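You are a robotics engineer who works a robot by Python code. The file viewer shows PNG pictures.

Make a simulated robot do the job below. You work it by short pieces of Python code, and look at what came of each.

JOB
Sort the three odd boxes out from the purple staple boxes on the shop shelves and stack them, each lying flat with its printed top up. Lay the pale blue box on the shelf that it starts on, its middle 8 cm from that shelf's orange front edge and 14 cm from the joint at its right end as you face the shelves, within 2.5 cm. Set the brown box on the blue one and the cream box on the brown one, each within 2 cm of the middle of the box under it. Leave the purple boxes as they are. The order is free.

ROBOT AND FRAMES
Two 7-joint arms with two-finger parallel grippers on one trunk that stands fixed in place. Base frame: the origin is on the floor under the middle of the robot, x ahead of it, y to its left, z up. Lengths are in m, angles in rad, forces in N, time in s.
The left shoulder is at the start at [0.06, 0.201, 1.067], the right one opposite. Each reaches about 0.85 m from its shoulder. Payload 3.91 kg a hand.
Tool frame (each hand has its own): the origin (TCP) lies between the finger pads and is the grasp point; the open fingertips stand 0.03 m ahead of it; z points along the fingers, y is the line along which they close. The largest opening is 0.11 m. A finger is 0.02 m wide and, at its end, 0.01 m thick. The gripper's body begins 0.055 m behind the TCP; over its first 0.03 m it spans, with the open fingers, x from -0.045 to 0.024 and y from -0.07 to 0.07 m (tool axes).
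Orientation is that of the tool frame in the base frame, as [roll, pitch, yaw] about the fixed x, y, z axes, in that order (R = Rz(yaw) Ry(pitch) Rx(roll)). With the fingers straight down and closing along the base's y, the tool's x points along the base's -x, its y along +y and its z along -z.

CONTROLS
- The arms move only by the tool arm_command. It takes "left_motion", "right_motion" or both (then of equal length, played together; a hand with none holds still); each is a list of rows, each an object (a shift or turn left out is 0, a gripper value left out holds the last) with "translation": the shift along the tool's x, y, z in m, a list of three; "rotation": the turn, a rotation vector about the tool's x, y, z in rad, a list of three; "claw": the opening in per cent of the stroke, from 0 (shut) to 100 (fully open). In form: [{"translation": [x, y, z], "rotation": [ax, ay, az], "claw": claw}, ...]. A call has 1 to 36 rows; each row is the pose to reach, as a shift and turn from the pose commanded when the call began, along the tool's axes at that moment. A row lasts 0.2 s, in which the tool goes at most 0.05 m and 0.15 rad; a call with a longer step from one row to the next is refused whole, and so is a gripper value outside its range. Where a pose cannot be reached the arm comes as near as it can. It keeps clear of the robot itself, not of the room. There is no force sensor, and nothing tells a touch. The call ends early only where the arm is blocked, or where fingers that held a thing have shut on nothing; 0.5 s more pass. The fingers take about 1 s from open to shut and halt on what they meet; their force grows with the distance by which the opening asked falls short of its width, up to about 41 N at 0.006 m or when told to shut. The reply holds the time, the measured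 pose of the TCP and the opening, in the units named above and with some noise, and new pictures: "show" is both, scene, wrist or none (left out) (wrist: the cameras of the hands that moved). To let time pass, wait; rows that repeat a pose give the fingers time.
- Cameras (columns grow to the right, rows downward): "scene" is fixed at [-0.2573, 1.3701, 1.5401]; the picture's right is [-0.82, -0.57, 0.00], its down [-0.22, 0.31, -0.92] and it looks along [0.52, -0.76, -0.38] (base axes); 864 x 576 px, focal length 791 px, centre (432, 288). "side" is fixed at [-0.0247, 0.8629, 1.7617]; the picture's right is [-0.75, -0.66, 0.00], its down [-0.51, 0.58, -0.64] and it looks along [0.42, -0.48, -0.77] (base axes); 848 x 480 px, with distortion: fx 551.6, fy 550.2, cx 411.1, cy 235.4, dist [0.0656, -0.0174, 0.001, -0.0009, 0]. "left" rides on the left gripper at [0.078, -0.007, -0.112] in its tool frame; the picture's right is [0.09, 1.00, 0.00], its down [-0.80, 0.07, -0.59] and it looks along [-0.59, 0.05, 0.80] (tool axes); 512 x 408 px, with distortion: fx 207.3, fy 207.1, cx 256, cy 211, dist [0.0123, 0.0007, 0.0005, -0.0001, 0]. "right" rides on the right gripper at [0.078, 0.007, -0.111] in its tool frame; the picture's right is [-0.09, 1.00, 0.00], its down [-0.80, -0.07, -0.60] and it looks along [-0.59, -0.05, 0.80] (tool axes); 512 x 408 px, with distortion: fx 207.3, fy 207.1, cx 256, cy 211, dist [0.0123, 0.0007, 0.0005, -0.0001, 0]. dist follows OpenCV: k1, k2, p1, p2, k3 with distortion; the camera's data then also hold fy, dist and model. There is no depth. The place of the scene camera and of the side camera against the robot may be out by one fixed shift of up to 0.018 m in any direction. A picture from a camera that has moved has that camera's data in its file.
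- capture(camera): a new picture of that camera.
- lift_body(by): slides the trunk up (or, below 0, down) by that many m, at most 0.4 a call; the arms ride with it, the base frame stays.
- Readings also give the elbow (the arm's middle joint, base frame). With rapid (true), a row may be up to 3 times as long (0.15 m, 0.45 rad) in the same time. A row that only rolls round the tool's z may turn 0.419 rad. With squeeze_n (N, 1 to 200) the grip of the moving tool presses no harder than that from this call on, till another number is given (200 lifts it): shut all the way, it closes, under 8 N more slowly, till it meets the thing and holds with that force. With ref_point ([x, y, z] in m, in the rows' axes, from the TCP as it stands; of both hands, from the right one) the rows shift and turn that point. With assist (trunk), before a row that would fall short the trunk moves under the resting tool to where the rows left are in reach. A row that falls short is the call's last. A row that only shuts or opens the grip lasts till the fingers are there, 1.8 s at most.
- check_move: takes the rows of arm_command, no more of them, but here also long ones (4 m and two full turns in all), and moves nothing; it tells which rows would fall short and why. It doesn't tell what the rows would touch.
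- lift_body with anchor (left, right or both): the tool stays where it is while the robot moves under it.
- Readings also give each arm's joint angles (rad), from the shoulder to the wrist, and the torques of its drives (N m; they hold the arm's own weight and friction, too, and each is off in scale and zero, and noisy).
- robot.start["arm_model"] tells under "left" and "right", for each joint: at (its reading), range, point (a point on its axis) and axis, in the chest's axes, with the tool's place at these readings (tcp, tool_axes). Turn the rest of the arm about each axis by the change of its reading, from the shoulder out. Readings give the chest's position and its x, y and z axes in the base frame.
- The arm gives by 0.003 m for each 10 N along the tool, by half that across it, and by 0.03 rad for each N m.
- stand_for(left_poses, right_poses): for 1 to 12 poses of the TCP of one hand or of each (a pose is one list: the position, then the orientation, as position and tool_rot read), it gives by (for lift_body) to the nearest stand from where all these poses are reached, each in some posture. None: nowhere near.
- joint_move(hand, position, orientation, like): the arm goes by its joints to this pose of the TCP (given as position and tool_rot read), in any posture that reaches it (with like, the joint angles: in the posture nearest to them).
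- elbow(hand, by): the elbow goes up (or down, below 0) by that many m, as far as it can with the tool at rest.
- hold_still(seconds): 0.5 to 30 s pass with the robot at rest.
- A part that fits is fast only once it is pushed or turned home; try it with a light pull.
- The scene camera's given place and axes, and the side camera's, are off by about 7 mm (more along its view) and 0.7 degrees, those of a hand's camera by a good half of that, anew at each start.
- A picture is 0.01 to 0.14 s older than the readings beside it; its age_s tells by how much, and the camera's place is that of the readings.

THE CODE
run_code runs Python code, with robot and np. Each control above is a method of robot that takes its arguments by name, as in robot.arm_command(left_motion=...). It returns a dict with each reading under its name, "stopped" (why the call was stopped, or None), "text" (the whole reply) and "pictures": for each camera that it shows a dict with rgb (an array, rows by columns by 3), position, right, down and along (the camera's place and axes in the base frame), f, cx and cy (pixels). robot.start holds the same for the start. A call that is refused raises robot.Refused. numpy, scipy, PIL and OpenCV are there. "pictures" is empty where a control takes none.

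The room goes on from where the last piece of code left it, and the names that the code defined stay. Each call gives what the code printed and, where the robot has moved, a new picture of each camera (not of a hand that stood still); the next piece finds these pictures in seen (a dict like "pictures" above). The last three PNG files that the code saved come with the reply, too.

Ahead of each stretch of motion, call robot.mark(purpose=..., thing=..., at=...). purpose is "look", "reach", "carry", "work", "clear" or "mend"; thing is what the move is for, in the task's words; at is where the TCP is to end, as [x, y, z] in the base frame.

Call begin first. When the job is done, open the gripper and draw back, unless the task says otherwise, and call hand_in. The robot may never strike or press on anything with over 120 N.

Request:
begin()

```text
The code runs in /workdir/runs/start0.
t: 0.0
left_position: [0.3163, 0.3142, 1.2069]
left_tool_rot: [3.14, -0.001, 3.141]
left_width: 0.1101
left_joint angles: [0.028, -0.164, 0.066, 1.639, -0.34, 1.674, 0.002]
left_joint torques: [-1.07, -3.07, 1.92, -6.46, 0.07, -0.05, 0.06]
left_elbow: [0.0048, 0.3121, 1.3831]
right_position: [0.308, -0.0148, 1.1774]
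right_tool_rot: [-3.142, -0.002, 3.141]
right_width: 0.1101
right_joint angles: [-0.693, 0.237, 0.19, 1.648, -0.264, 1.538, 0.932]
right_joint torques: [-2.13, -6.72, 1.41, -6.57, 0.0, 0.05, 0.0]
right_elbow: [0.1205, -0.263, 1.3945]
trunk travel left (down, up): [-0.511, 0.079]
chest position: [0.001, 0.0005, 1.0664]
chest axes: [[1.0, 0.0, -0.0009], [0.0, 1.0, -0.0006], [0.0009, 0.0006, 1.0]]
at 0 s; pictures: scene, right, left, side
```

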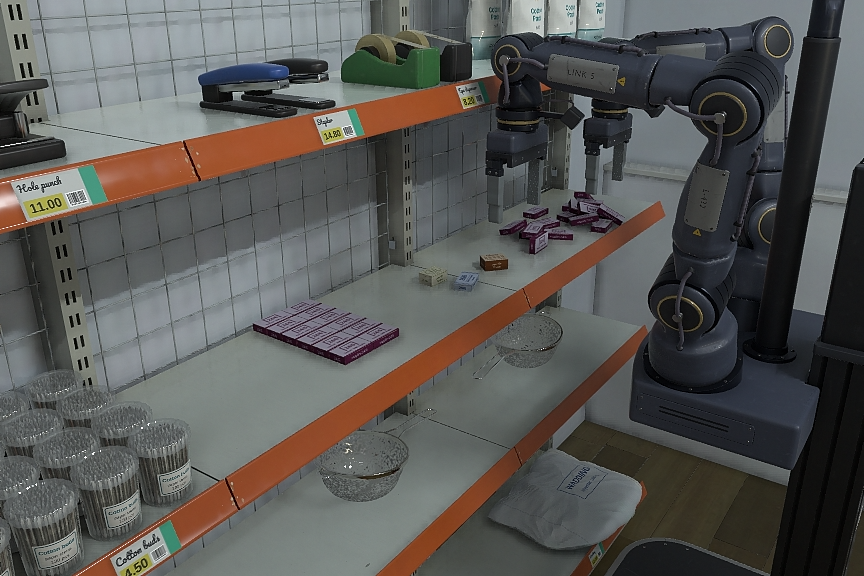

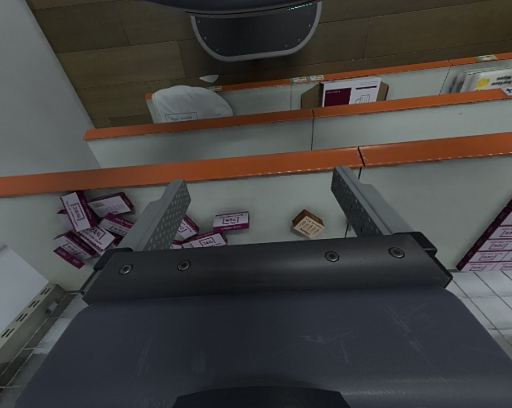

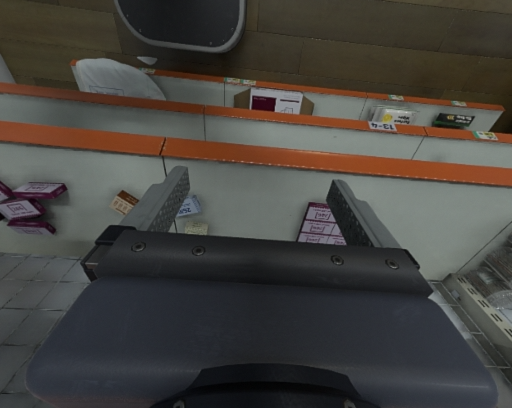

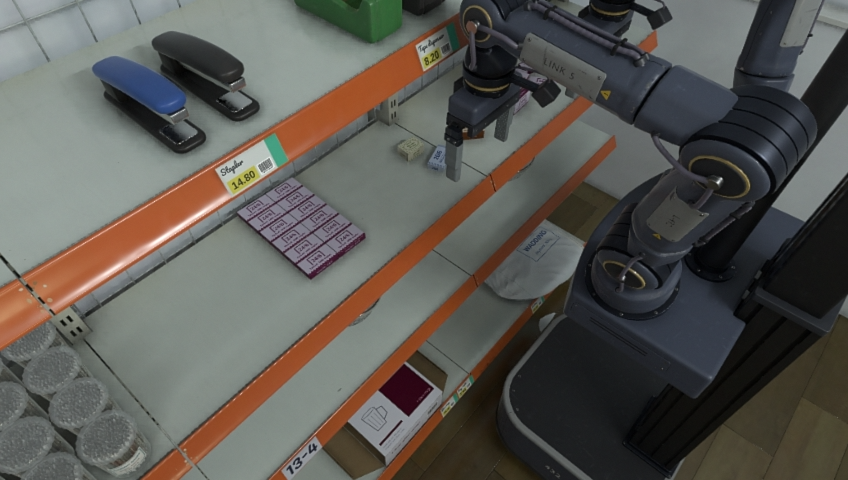

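```python
import cv2, json
from PIL import Image
S=robot.start
print(S.keys())
for k,p in S['pictures'].items():
    print(k,{a:(b if a!='rgb' else b.shape) for a,b in p.items()})
print(json.dumps(S['arm_model'],default=lambda o:np.array(o).tolist()))
def crop(p,box,s,name):
    im=Image.fromarray(p['rgb'] if isinstance(p,dict) else p).crop(box)
    im=im.resize((im.width*s,im.height*s),Image.BICUBIC); im.save(name)
P=S['pictures']
crop(P['scene'],(400,230,560,330),7,'a.png')
crop(P['side'],(380,110,520,210),7,'b.png')
crop(P['left'],(100,130,240,250),7,'c.png')
```

```text
dict_keys(['stopped', 'text', 't', 'left_position', 'left_tool_rot', 'left_width', 'left_joint angles', 'left_joint torques', 'left_elbow', 'right_position', 'right_tool_rot', 'right_width', 'right_joint angles', 'right_joint torques', 'right_elbow', 'trunk travel left (down, up)', 'chest position', 'chest axes', 'pictures', 'arm_model'])
scene {'position': array([-0.2573,  1.3701,  1.5401]), 'right': array([-0.8233, -0.5677,  0.    ]), 'down': array([-0.2161,  0.3135, -0.9247]), 'along': array([ 0.5249, -0.7612, -0.3808]), 'f': 791.3, 'cx': 432.0, 'cy': 288.0, 'age_s': 0.101, 'rgb': (576, 864, 3)}
right {'position': array([ 0.2312, -0.008 ,  1.289 ]), 'right': array([0.0861, 0.9963, 0.    ]), 'down': array([ 0.8018, -0.0693,  0.5935]), 'along': array([ 0.5912, -0.0511, -0.8048]), 'f': 207.3, 'cx': 256.0, 'cy': 211.0, 'fy': 207.1, 'dist': array([ 0.0123,  0.0007,  0.0005, -0.0001,  0.    ]), 'model': 'radial', 'age_s': 0.036, 'rgb': (408, 512, 3)}
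left {'position': array([0.2394, 0.3073, 1.3177]), 'right': array([-8.700e-02,  9.962e-01, -1.000e-04]), 'down': array([0.802 , 0.0701, 0.5933]), 'along': array([ 0.591 ,  0.0516, -0.805 ]), 'f': 207.3, 'cx': 256.0, 'cy': 211.0, 'fy': 207.1, 'dist': array([ 0.0123,  0.0007,  0.0005, -0.0001,  0.    ]), 'model': 'radial', 'age_s': 0.033, 'rgb': (408, 512, 3)}
side {'position': array([-0.0247,  0.8629,  1.7617]), 'right': array([-0.7535, -0.6575,  0.    ]), 'down': array([-0.5073,  0.5814, -0.6361]), 'along': array([ 0.4183, -0.4793, -0.7716]), 'f': 551.6, 'cx': 411.1, 'cy': 235.4, 'fy': 550.2, 'dist': array([ 0.0656, -0.0174,  0.001 , -0.0009,  0.    ]), 'model': 'radial', 'age_s': 0.101, 'rgb': (480, 848, 3)}
{"left": {"at": [0.02827, -0.16424, 0.06545, 1.63921, -0.34104, 1.67307, 0.00227], "range": [[-2.25147, 2.25147], [-1.46608, 2.05949], [-2.56563, 2.56563], [0.03491, 2.6529], [-2.86234, 2.86234], [-2.00713, 2.00713], [-3.00197, 3.00197]], "point": [[0.0592, 0.1457, -0.1508], [0.059, 0.2008, 0.0004], [0.0424, 0.2346, 0.0945], [0.0035, 0.3135, 0.3142], [0.1028, 0.3133, 0.3245], [0.3139, 0.3128, 0.3464], [0.3139, 0.3128, 0.2764]], "axis": [[-0.0008, 0.3424, 0.9396], [-0.028, 0.9392, -0.3422], [0.1642, -0.3334, -0.9284], [0.0366, 0.9426, -0.332], [-0.9947, 0.0023, -0.1031], [0.0022, 1.0, 0.0006], [-0.0009, -0.0006, 1.0]], "slides": [false, false, false, false, false, false, false], "tcp": [0.3141, 0.3129, 0.1414], "tool_axes": [[-1.0, 0.0, -0.0009], [0.0, 1.0, 0.0006], [0.0009, 0.0006, -1.0]]}, "right": {"at": [-0.69377, 0.23771, 0.19094, 1.64811, -0.26337, 1.53798, 0.93148], "range": [[-2.25147, 2.25147], [-1.46608, 2.05949], [-2.56563, 2.56563], [0.03491, 2.6529], [-2.86234, 2.86234], [-2.00713, 2.00713], [-3.00197, 3.00197]], "point": [[0.0592, -0.1467, -0.151], [0.059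, -0.202, 0.0002], [0.0773, -0.2215, 0.098], [0.1199, -0.2671, 0.3262], [0.1795, -0.187, 0.3231], [0.3061, -0.0168, 0.3163], [0.3061, -0.0168, 0.2463]], "axis": [[0.0008, 0.3434, -0.9392], [-0.6396, 0.7221, 0.2635], [0.1802, -0.1924, 0.9647], [-0.7698, 0.5829, 0.26], [0.5966, 0.8019, -0.0316], [-0.8023, 0.5969, -0.0002], [0.0009, 0.0008, -1.0]], "slides": [false, false, false, false, false, false, false], "tcp": [0.3063, -0.0167, 0.1113], "tool_axes": [[-1.0, 0.0002, -0.0009], [0.0002, 1.0, 0.0008], [0.0009, 0.0008, -1.0]]}}
at 0 s; pictures: a.png, b.png, c.png
```

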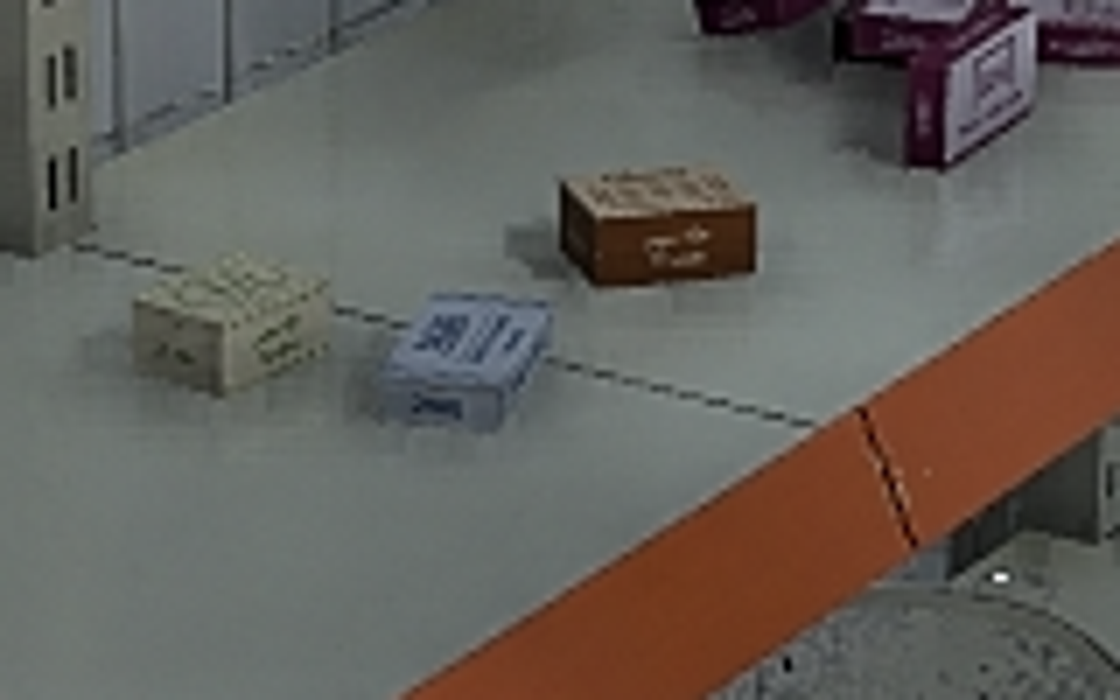

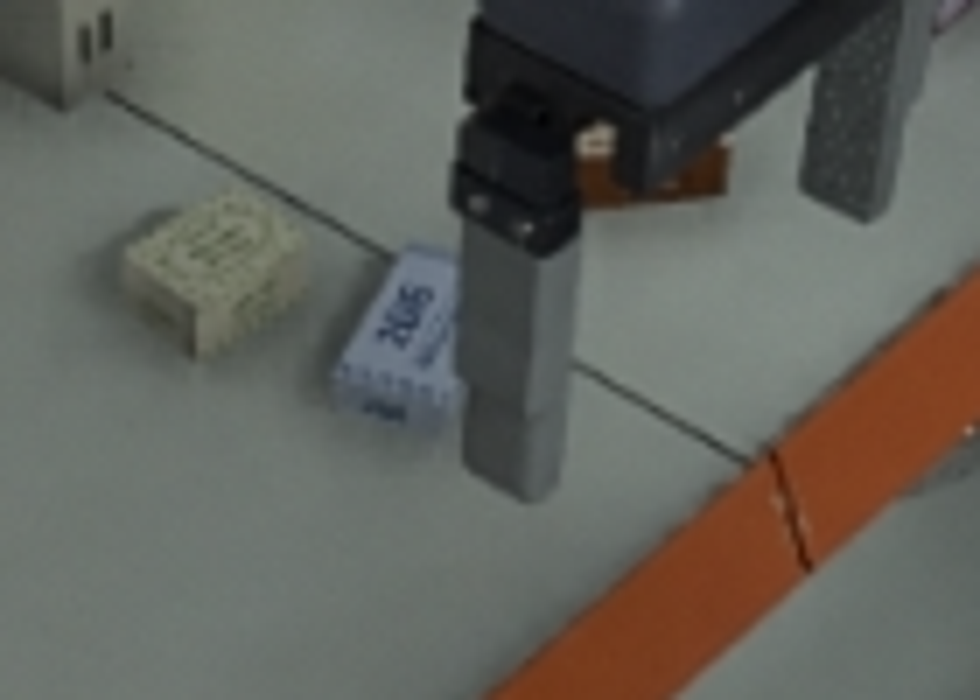

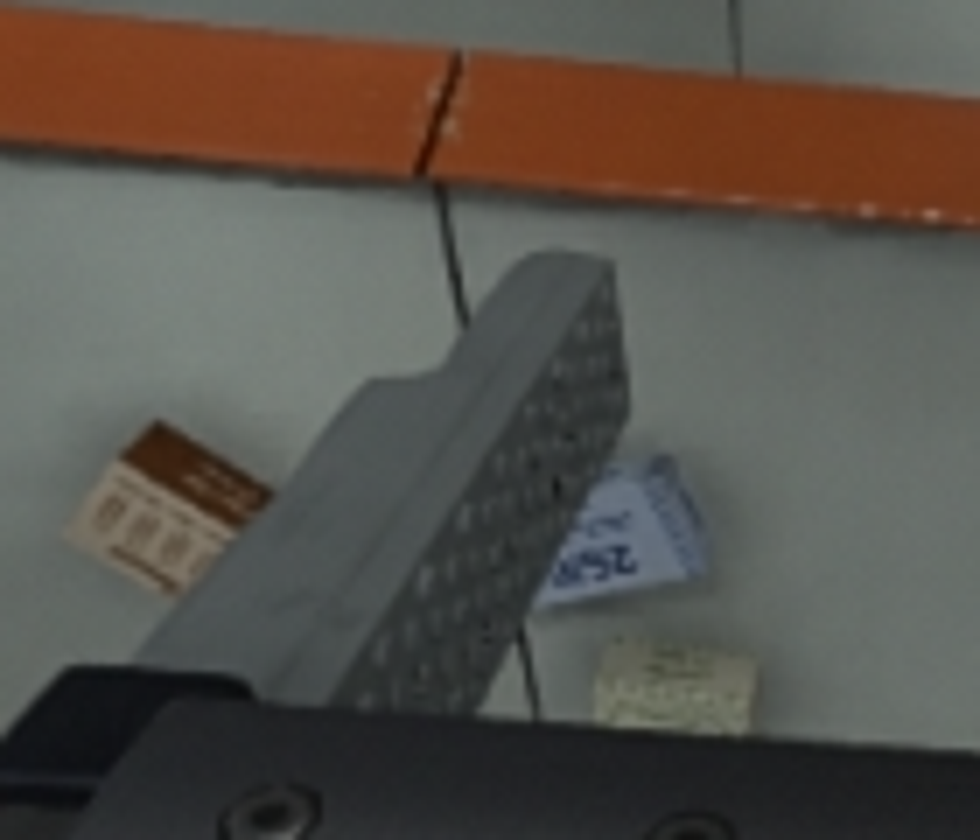

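```python
from scipy.spatial.transform import Rotation as Rot
from scipy.optimize import least_squares
np.set_printoptions(precision=4,suppress=True,linewidth=160)
def K(p): return np.array([[p['f'],0,p['cx']],[0,p.get('fy',p['f']),p['cy']],[0,0,1.]])
def D(p): return np.array(p.get('dist',np.zeros(5)),float)
def RC(p): return np.array([p['right'],p['down'],p['along']]).T
def ray(p,uv):
    n=cv2.undistortPoints(np.array([[uv]],float),K(p),D(p))[0,0]
    d=RC(p)@np.array([n[0],n[1],1]); return np.array(p['position']),d/np.linalg.norm(d)
def proj(p,X):
    X=np.atleast_2d(np.array(X,float)); c=(X-p['position'])@RC(p)
    return cv2.projectPoints(c,np.zeros(3),np.zeros(3),K(p),D(p))[0][:,0]
def onz(p,uv,z):
    o,d=ray(p,uv); return o+d*(z-o[2])/d[2]
def tri(obs):
    A=np.zeros((3,3));b=np.zeros(3)
    for p,uv in obs:
        o,d=ray(p,uv);M=np.eye(3)-np.outer(d,d);A+=M;b+=M@o
    X=np.linalg.solve(A,b)
    return X,[ (proj(p,X)[0]-uv).round(1) for p,uv in obs]
crop(P['right'],(280,130,400,250),7,'a.png')
crop(P['scene'],(0,0,864,576),2,'b.png')
crop(P['side'],(0,0,848,480),2,'c.png')
def c2(x0,y0,s,u,v): return (x0+(u+.5)/s-.5,y0+(v+.5)/s-.5)
sc=lambda u,v:(P['scene'],c2(400,230,7,u,v)); sd=lambda u,v:(P['side'],c2(380,110,7,u,v)); lf=lambda u,v:(P['left'],c2(100,130,7,u,v))
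print('joint top',tri([sc(860,408),sd(770,450),lf(420,176)]))
print('joint bot',tri([sc(916,548),sd(810,572),lf(460,52)]))
```

```text
joint top (array([0.3814, 0.1556, 0.9818]), [array([-2.5, -1.2]), array([0.6, 1.5]), array([-1.7, -1.3])])
joint bot (array([0.3626, 0.1557, 0.9454]), [array([-2.4, -0.9]), array([0.4, 1.1]), array([-1.6, -1.6])])
at 0 s; pictures: a.png, b.png, c.png
```

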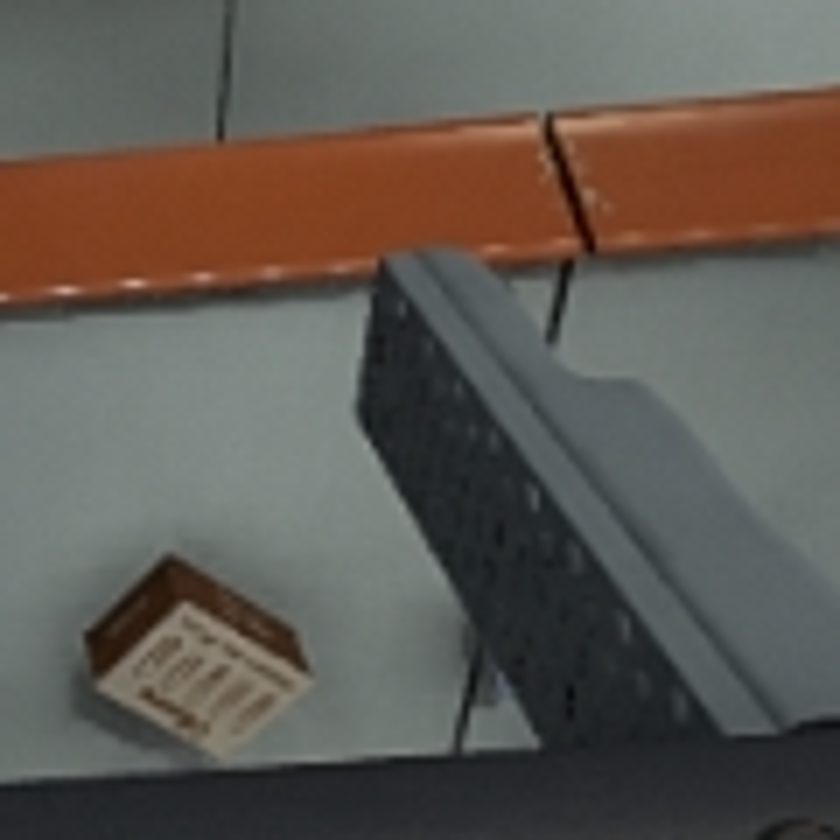

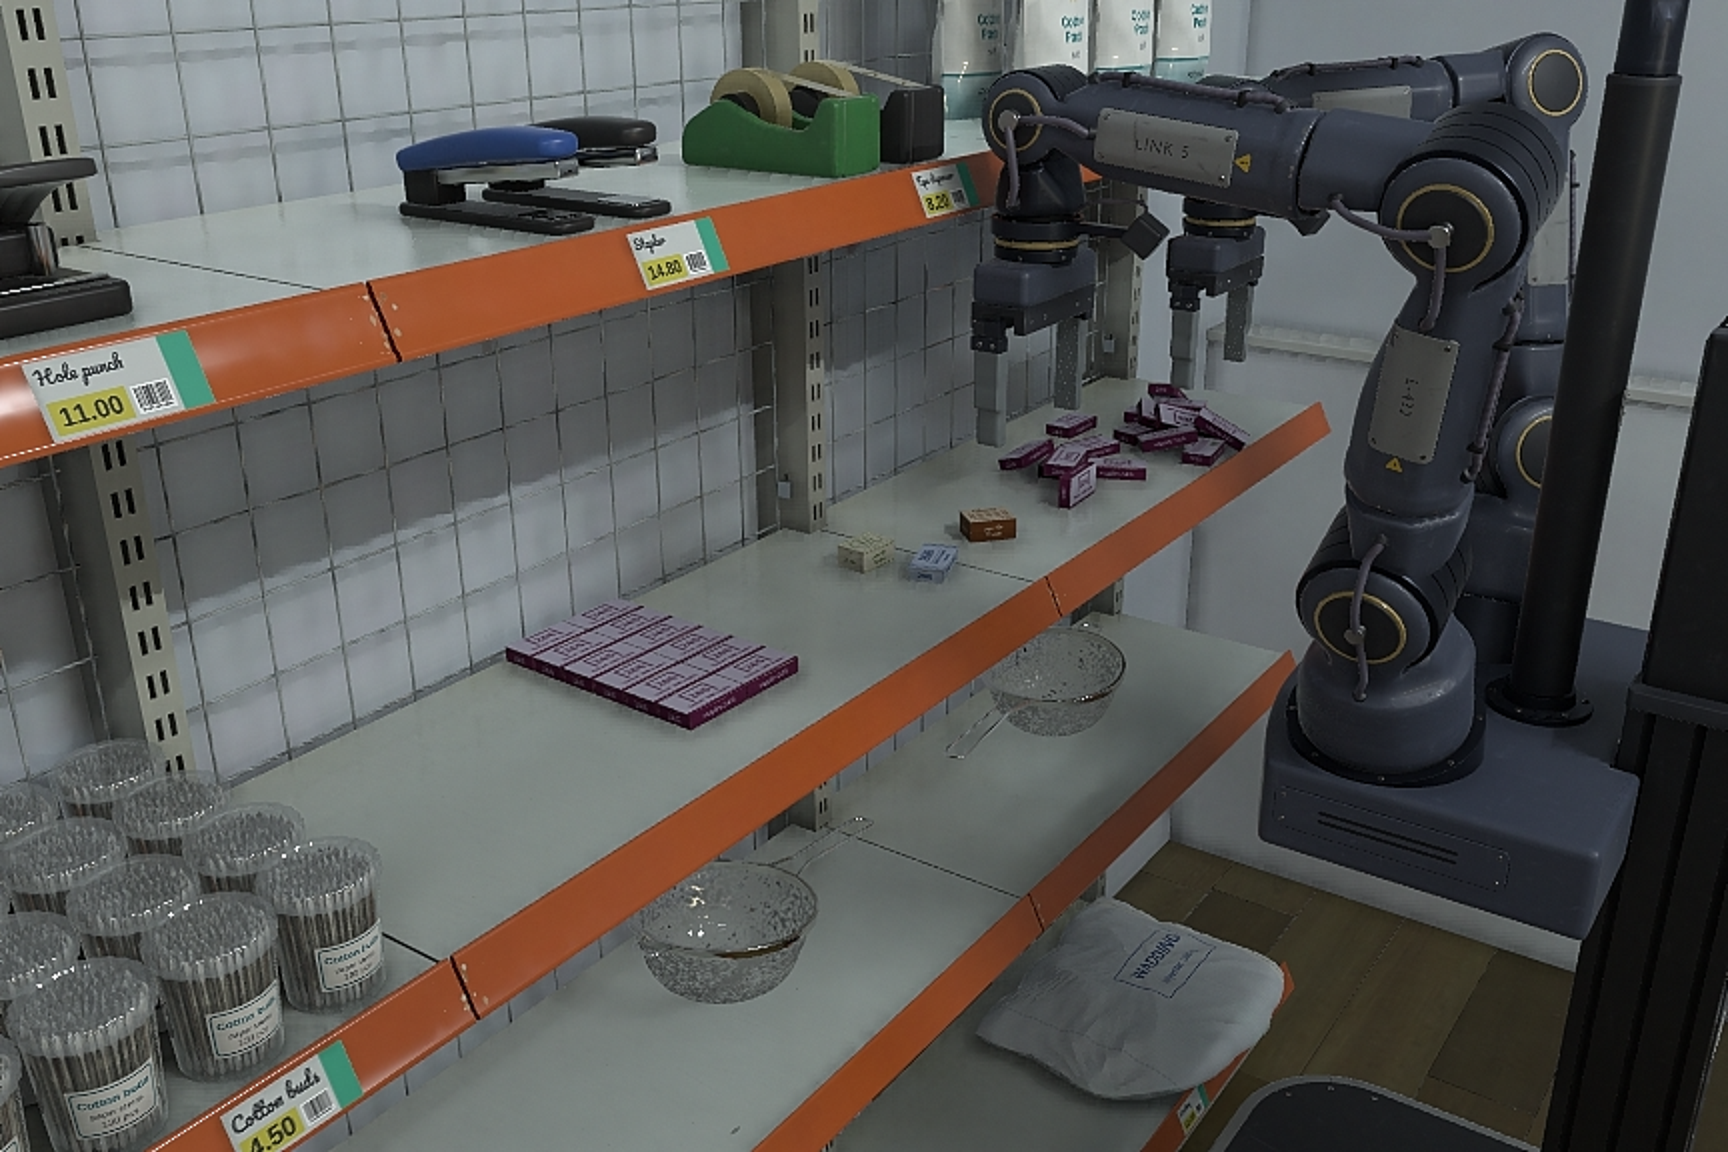

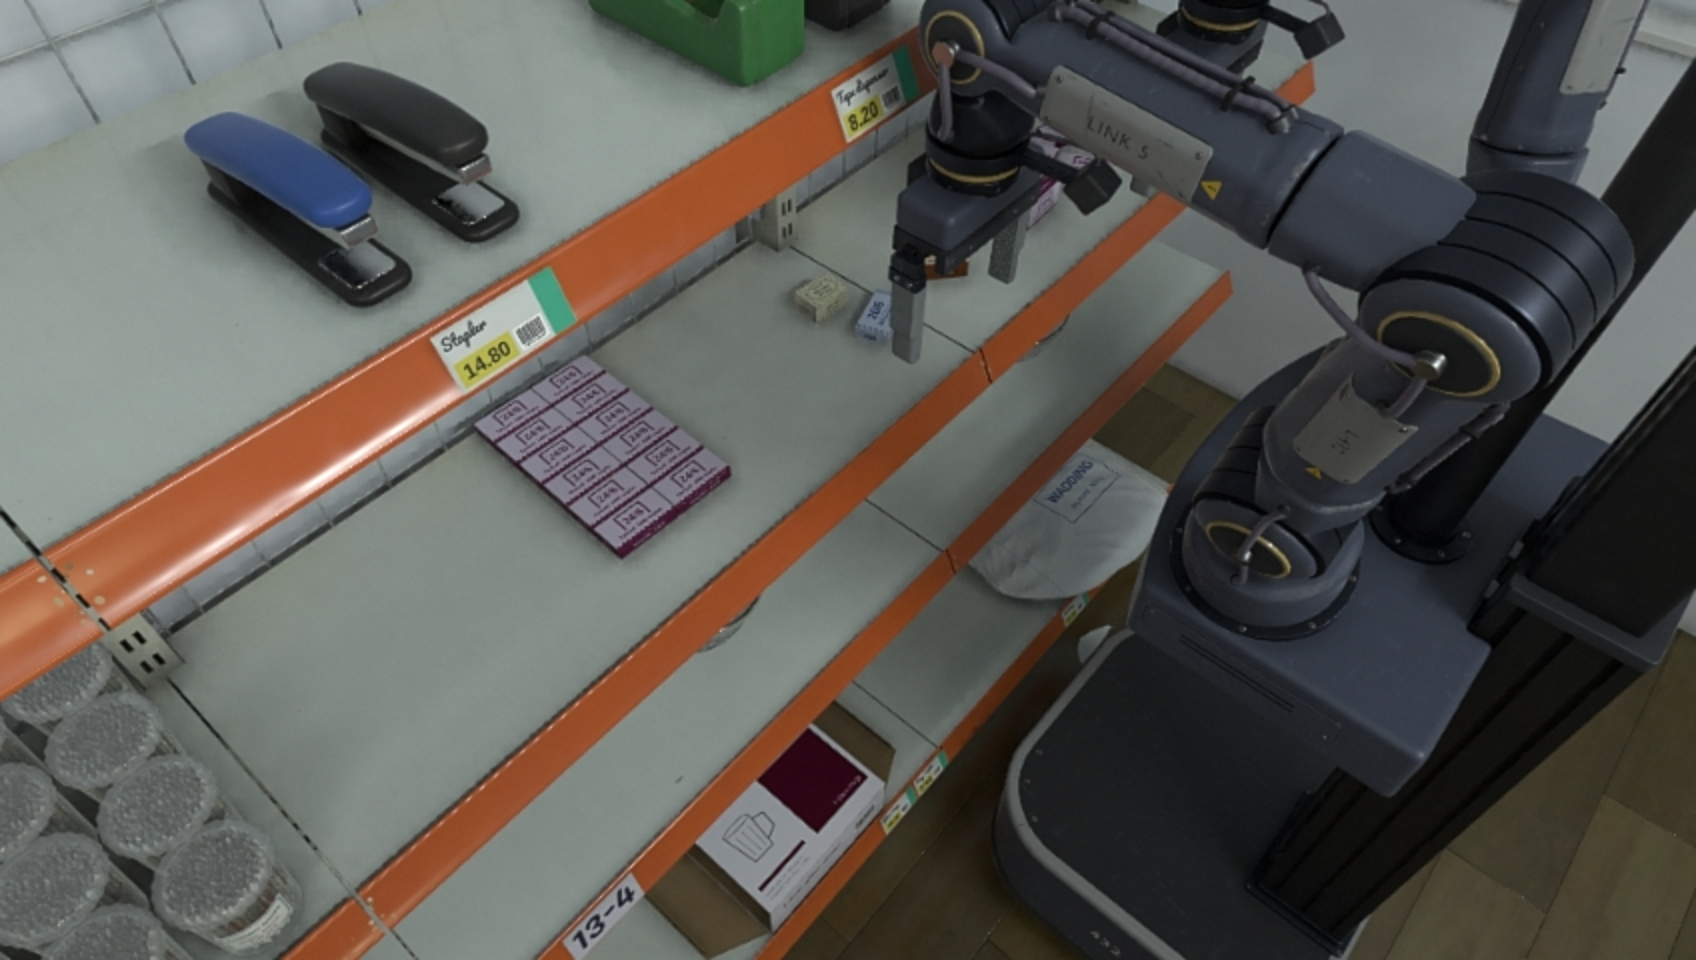

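```python
from PIL import ImageDraw
def mosaic(items,name,half=16,s=10,cols=5):
    tiles=[]
    for p,uv,lab in items:
        u,v=int(round(uv[0])),int(round(uv[1]))
        im=Image.fromarray(p['rgb']).crop((u-half,v-half,u+half,v+half))
        a=np.array(im).astype(float); a=np.clip(a*230/max(a.max(),1),0,255).astype(np.uint8)
        im=Image.fromarray(a).resize((2*half*s,2*half*s),Image.BICUBIC)
        d=ImageDraw.Draw(im); x=(uv[0]-(u-half)+.5)*s; y=(uv[1]-(v-half)+.5)*s
        d.line([x-12,y,x-4,y],fill=(0,255,0));d.line([x+4,y,x+12,y],fill=(0,255,0));d.line([x,y-12,x,y-4],fill=(0,255,0));d.line([x,y+4,x,y+12],fill=(0,255,0))
        d.text((3,3),f"{lab} {uv[0]:.1f},{uv[1]:.1f}",fill=(255,255,0)); tiles.append(im)
    w=2*half*s; rows=(len(tiles)+cols-1)//cols
    M=Image.new('RGB',(cols*w,rows*w))
    for i,t in enumerate(tiles): M.paste(t,((i%cols)*w,(i//cols)*w))
    M.save(name)
crop(P['scene'],(470,100,650,240),7,'a.png')
crop(P['side'],(430,70,600,200),7,'b.png')
im=Image.new('RGB',(1536,2448)); im.paste(Image.fromarray(P['left']['rgb']).resize((1536,1224),Image.BICUBIC),(0,0)); im.paste(Image.fromarray(P['right']['rgb']).resize((1536,1224),Image.BICUBIC),(0,1224)); im.save('c.png')
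for h in ['left','right']:
    R=Rot.from_euler('xyz',S[h+'_tool_rot']).as_matrix(); t=np.array(S[h+'_position'])
    for sy in (1,-1):
        for x in (-.01,.01):
            for y in (.055,.065):
                X=t+R@np.array([x,sy*y,.03]); 
                print(h,x,sy*y,((proj(P['scene'],X)[0]+.5-[470,100])*7).round(),((proj(P['side'],X)[0]+.5-[430,70])*7).round())
```

```text
left -0.01 0.055 [140. 842.] [149. 731.]
left -0.01 0.065 [116. 853.] [120. 756.]
left 0.01 0.055 [220. 857.] [223. 774.]
left 0.01 0.065 [197. 869.] [194. 799.]
left -0.01 -0.055 [382. 725.] [449. 478.]
left -0.01 -0.065 [403. 715.] [475. 457.]
left 0.01 -0.055 [459. 739.] [521. 516.]
left 0.01 -0.065 [479. 729.] [546. 494.]
right -0.01 0.055 [802. 646.] [959. 159.]
right -0.01 0.065 [786. 654.] [938. 177.]
right 0.01 0.055 [873. 657.] [1026.  189.]
right 0.01 0.065 [857. 665.] [1006.  207.]
right -0.01 -0.055 [968. 559.] [1173.  -28.]
right -0.01 -0.065 [982. 551.] [1192.  -45.]
right 0.01 -0.055 [1036.  569.] [1240.   -1.]
right 0.01 -0.065 [1050.  561.] [1258.  -17.]
at 0 s; pictures: a.png, b.png
```

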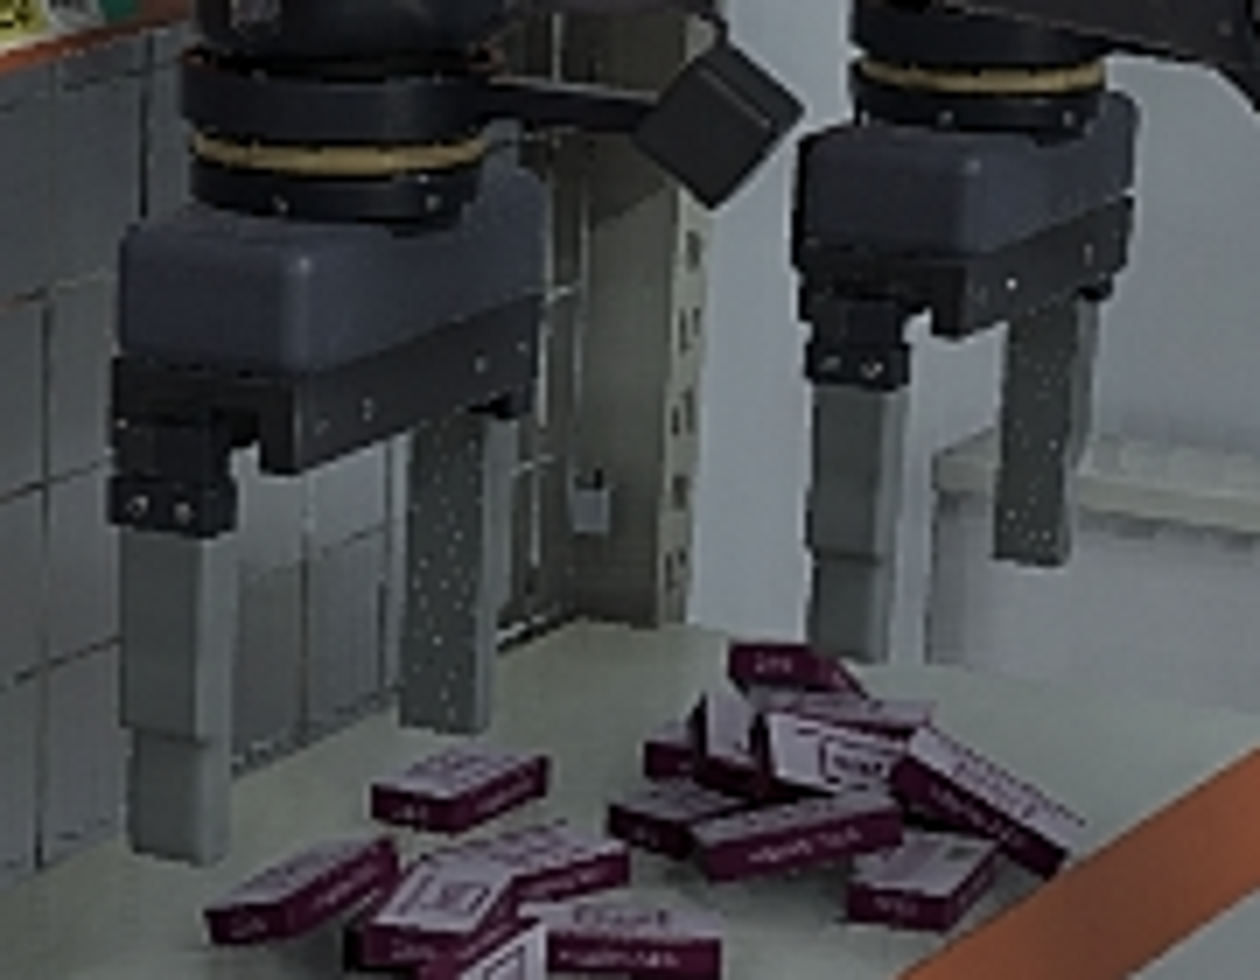

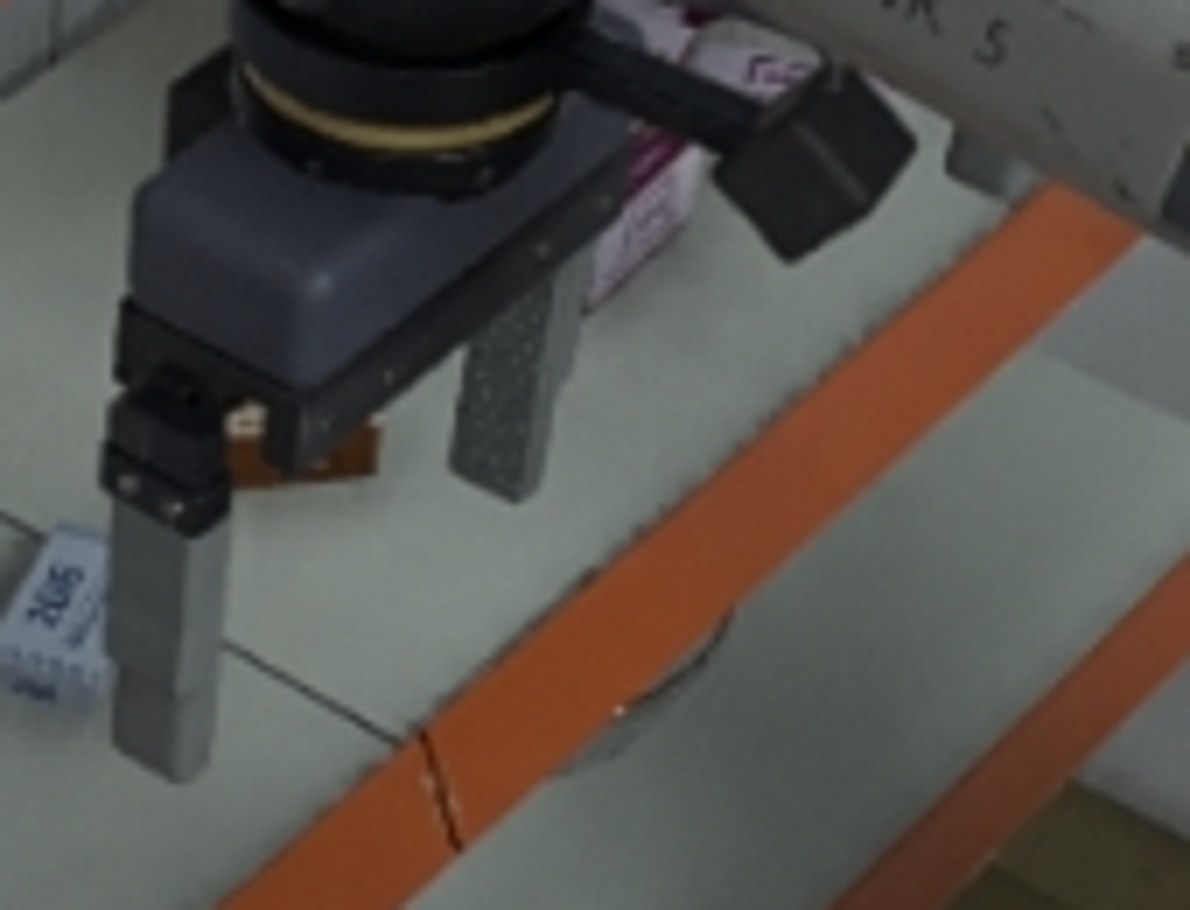

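View /workdir/runs/start0/c.png

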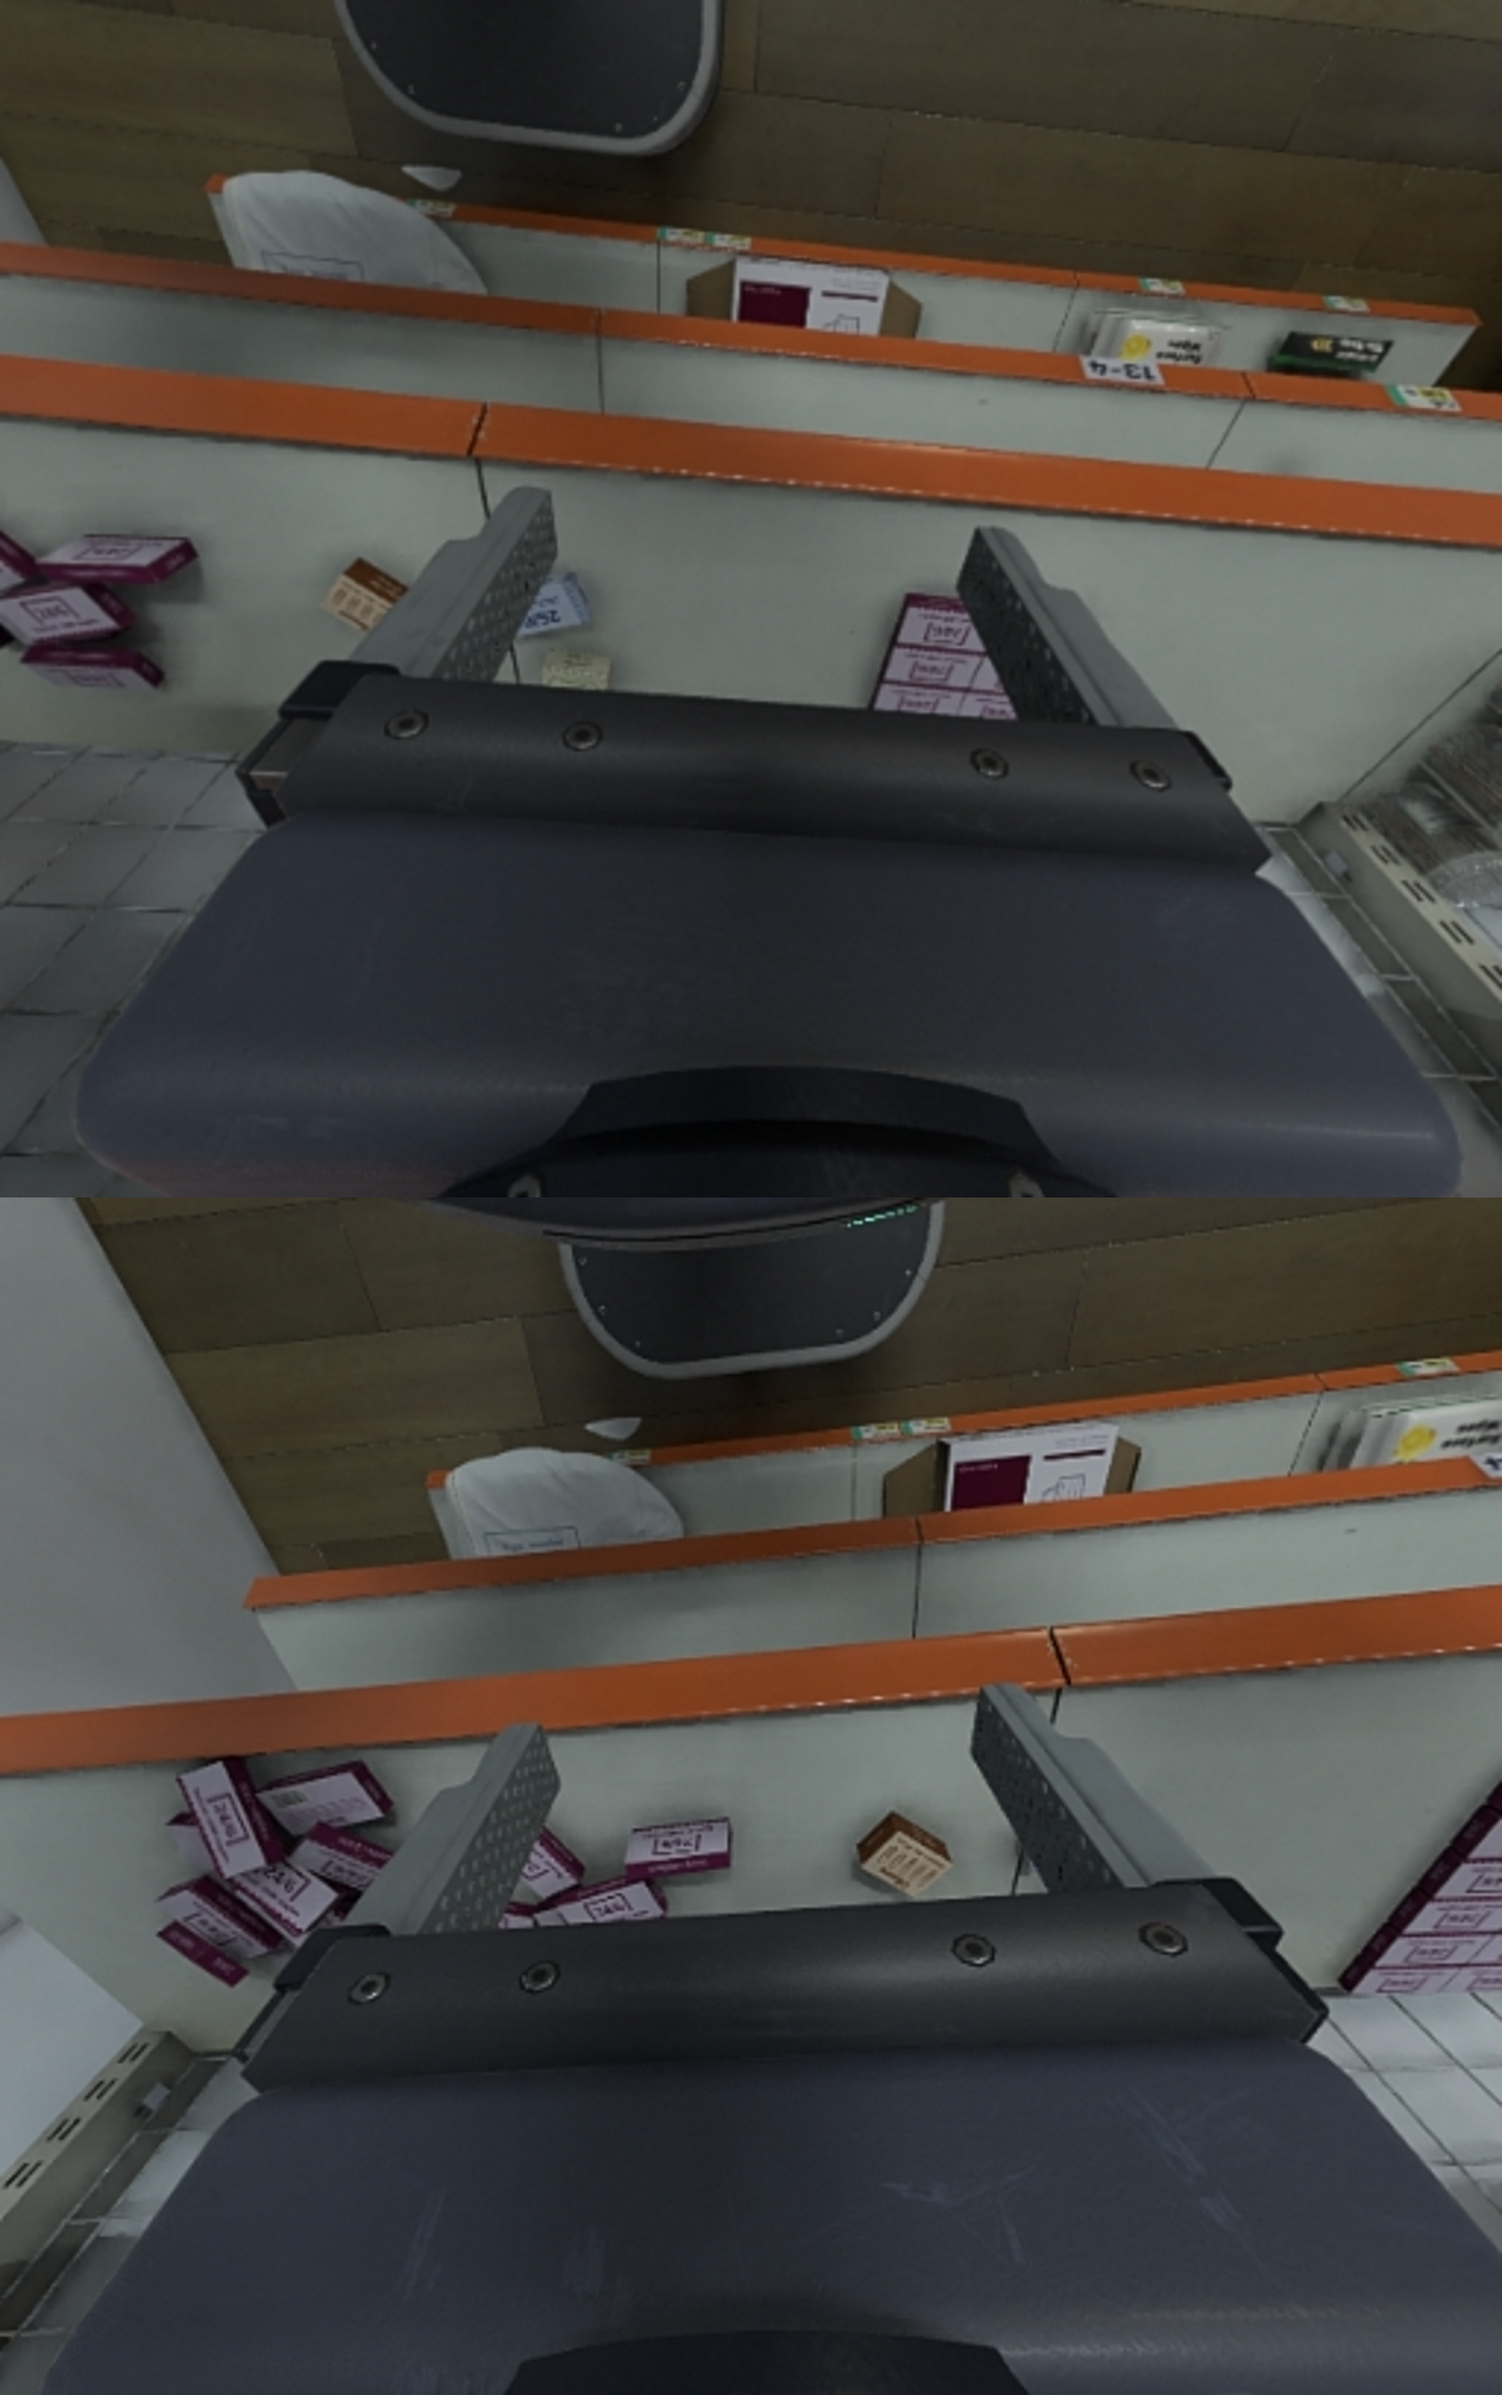

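```python
k=3*1512/1536
L3=lambda u,v:('left',c2(0,0,k,u,v)); R3=lambda u,v:('right',c2(0,0,k,u,v-1205))
S2=lambda u,v:('scene',c2(0,0,2,u,v)); D2=lambda u,v:('side',c2(0,0,2,u,v))
S7=lambda u,v:('scene',c2(400,230,7,u,v)); D7=lambda u,v:('side',c2(380,110,7,u,v)); L7=lambda u,v:('left',c2(100,130,7,u,v)); R7=lambda u,v:('right',c2(280,130,7,u,v))
SF=lambda u,v:('scene',c2(470,100,7,u,v)); DF=lambda u,v:('side',c2(430,70,7,u,v))
pts={
'jt':[S7(860,408),D7(770,450),L7(420,176),R7(593,252)],
'jb':[S7(916,548),D7(810,572),L7(460,52),R7(547,114)],
'j2t':[S2(1029,895),D2(946,549),L3(601,336),R3(927,1552)],
'j2b':[S2(1042,930),D2(954,573),L3(605,311),R3(921,1528)],
'et':[S2(1320,402),D2(1310,61)],
'e2t':[S2(1289,650),D2(1229,269),R3(246,1618)],
'lt':[S2(452,956),D2(359,893)],
'lb':[S2(478,1020),D2(388,931)],
'ut':[S2(367,282),D2(44,558)],
'ub':[S2(401,361),D2(107,630)],
'p1b':[S2(694,730),D2(623,558)],
'p2t':[S2(798,655),D2(731,467),L3(915,597)],
'p3t':[S2(506,648),D2(474,425)],
'br_a':[S7(756,203),L7(118,460),R7(186,601)],
'br_ab':[S7(754,272),L7(159,421),R7(171,552),D7(727,193)],
'br_b':[S7(594,218),R7(314,679)],
'br_c':[S7(560,180),R7(218,760)],
'br_d':[S7(712,166),R7(95,685),L7(63,530)],
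'cr_a':[S7(224,322),D7(196,308),L7(757,688)],
'cr_ab':[S7(222,395),D7(197,358),L7(756,655)],
}
items=[(P[c],uv,n+' '+c) for n,o in pts.items() for c,uv in o]
mosaic(items[:20],'a.png');mosaic(items[20:40],'b.png');mosaic(items[40:],'c.png')
for n,o in pts.items(): print(n,*tri([(P[c],uv) for c,uv in o]))
for h in ['left','right']:
    R=Rot.from_euler('xyz',S[h+'_tool_rot']).as_matrix(); t=np.array(S[h+'_position'])
    for sy in (1,-1):
        for x in (-.01,.01):
            X=t+R@np.array([x,sy*.055,.03]); print(h,x,sy,(proj(P[h],X)[0]+.5)*k+[0,1205*(h=='right')])
```

```text
jt [0.3832 0.1529 0.9792] [array([-2.7, -0.6]), array([0.6, 1.3]), array([-2.6, -1. ]), array([ 0.7, -0.5])]
jb [0.3642 0.153  0.9427] [array([-2.6, -0.3]), array([0.4, 0.9]), array([-2.4, -1.3]), array([ 0.7, -0.4])]
j2t [0.3871 0.1523 0.6263] [array([-3.4, -0.3]), array([0.7, 0.9]), array([-1.9, -1.3]), array([ 0.7, -0.2])]
j2b [0.3705 0.152  0.5902] [array([-3.4, -0.3]), array([0.8, 0.5]), array([-1.3, -1. ]), array([ 0.4, -0.5])]
et [ 0.3763 -0.5666  0.9761] [array([-1.6,  0.1]), array([1.6, 0. ])]
e2t [ 0.3862 -0.5732  0.622 ] [array([-2.8,  0. ]), array([-0.1, -0.4]), array([-2.2, -2.4])]
lt [0.3892 0.8684 0.9777] [array([-3.1, -1. ]), array([2.8, 0.6])]
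lb [0.3701 0.8705 0.9413] [array([-3.3, -1.1]), array([2.9, 0.7])]
ut [0.3908 0.8687 1.3782] [array([-2.7, -1.8]), array([4.2, 1.2])]
ub [0.3725 0.8694 1.3415] [array([-3.7, -2.2]), array([5.3, 1.4])]
p1b [0.4674 0.5573 0.9689] [array([-2.7, -0.8]), array([2.4, 0.7])]
p2t [0.4581 0.4311 0.9842] [array([-0.7,  0.3]), array([2.2, 1.4]), array([0. , 2.1])]
p3t [0.6798 0.5493 0.9797] [array([-2.5, -1. ]), array([2.3, 0.9])]
br_a [0.4647 0.0641 0.9916] [array([-2.1,  0.3]), array([-3. , -0.4]), array([ 0.9, -1.2])]
br_ab [0.4649 0.0637 0.9716] [array([-2.1, -0.3]), array([-3.2, -0.3]), array([ 0.7, -0.6]), array([-0. ,  1.3])]
br_b [0.4946 0.0977 0.9925] [array([-0.4, -0.4]), array([-0.1, -0.7])]
br_c [0.5212 0.0739 0.9923] [array([-0.7, -0.9]), array([-0.3, -1.2])]
br_d [0.4915 0.0414 0.9905] [array([-1.7,  0.3]), array([ 0.8, -1.5]), array([-2.7,  0.2])]
cr_a [0.5316 0.2313 0.9961] [array([-1.2, -0.6]), array([1.6, 2.4]), array([-0.7,  1.7])]
cr_ab [0.536  0.2269 0.9728] [array([-1.5, -0.8]), array([1.3, 1.6]), array([-0.5,  0.6])]
left -0.01 1 [955.2558 590.1327]
left 0.01 1 [977.2471 524.5732]
left -0.01 -1 [548.0727 559.2434]
left 0.01 -1 [538.6272 488.7845]
right -0.01 1 [ 966.4656 1762.642 ]
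right 0.01 1 [ 976.0422 1692.3516]
right -0.01 -1 [ 560.5567 1792.3082]
right 0.01 -1 [ 538.8344 1726.807 ]
at 0 s; pictures: a.png, b.png, c.png
```

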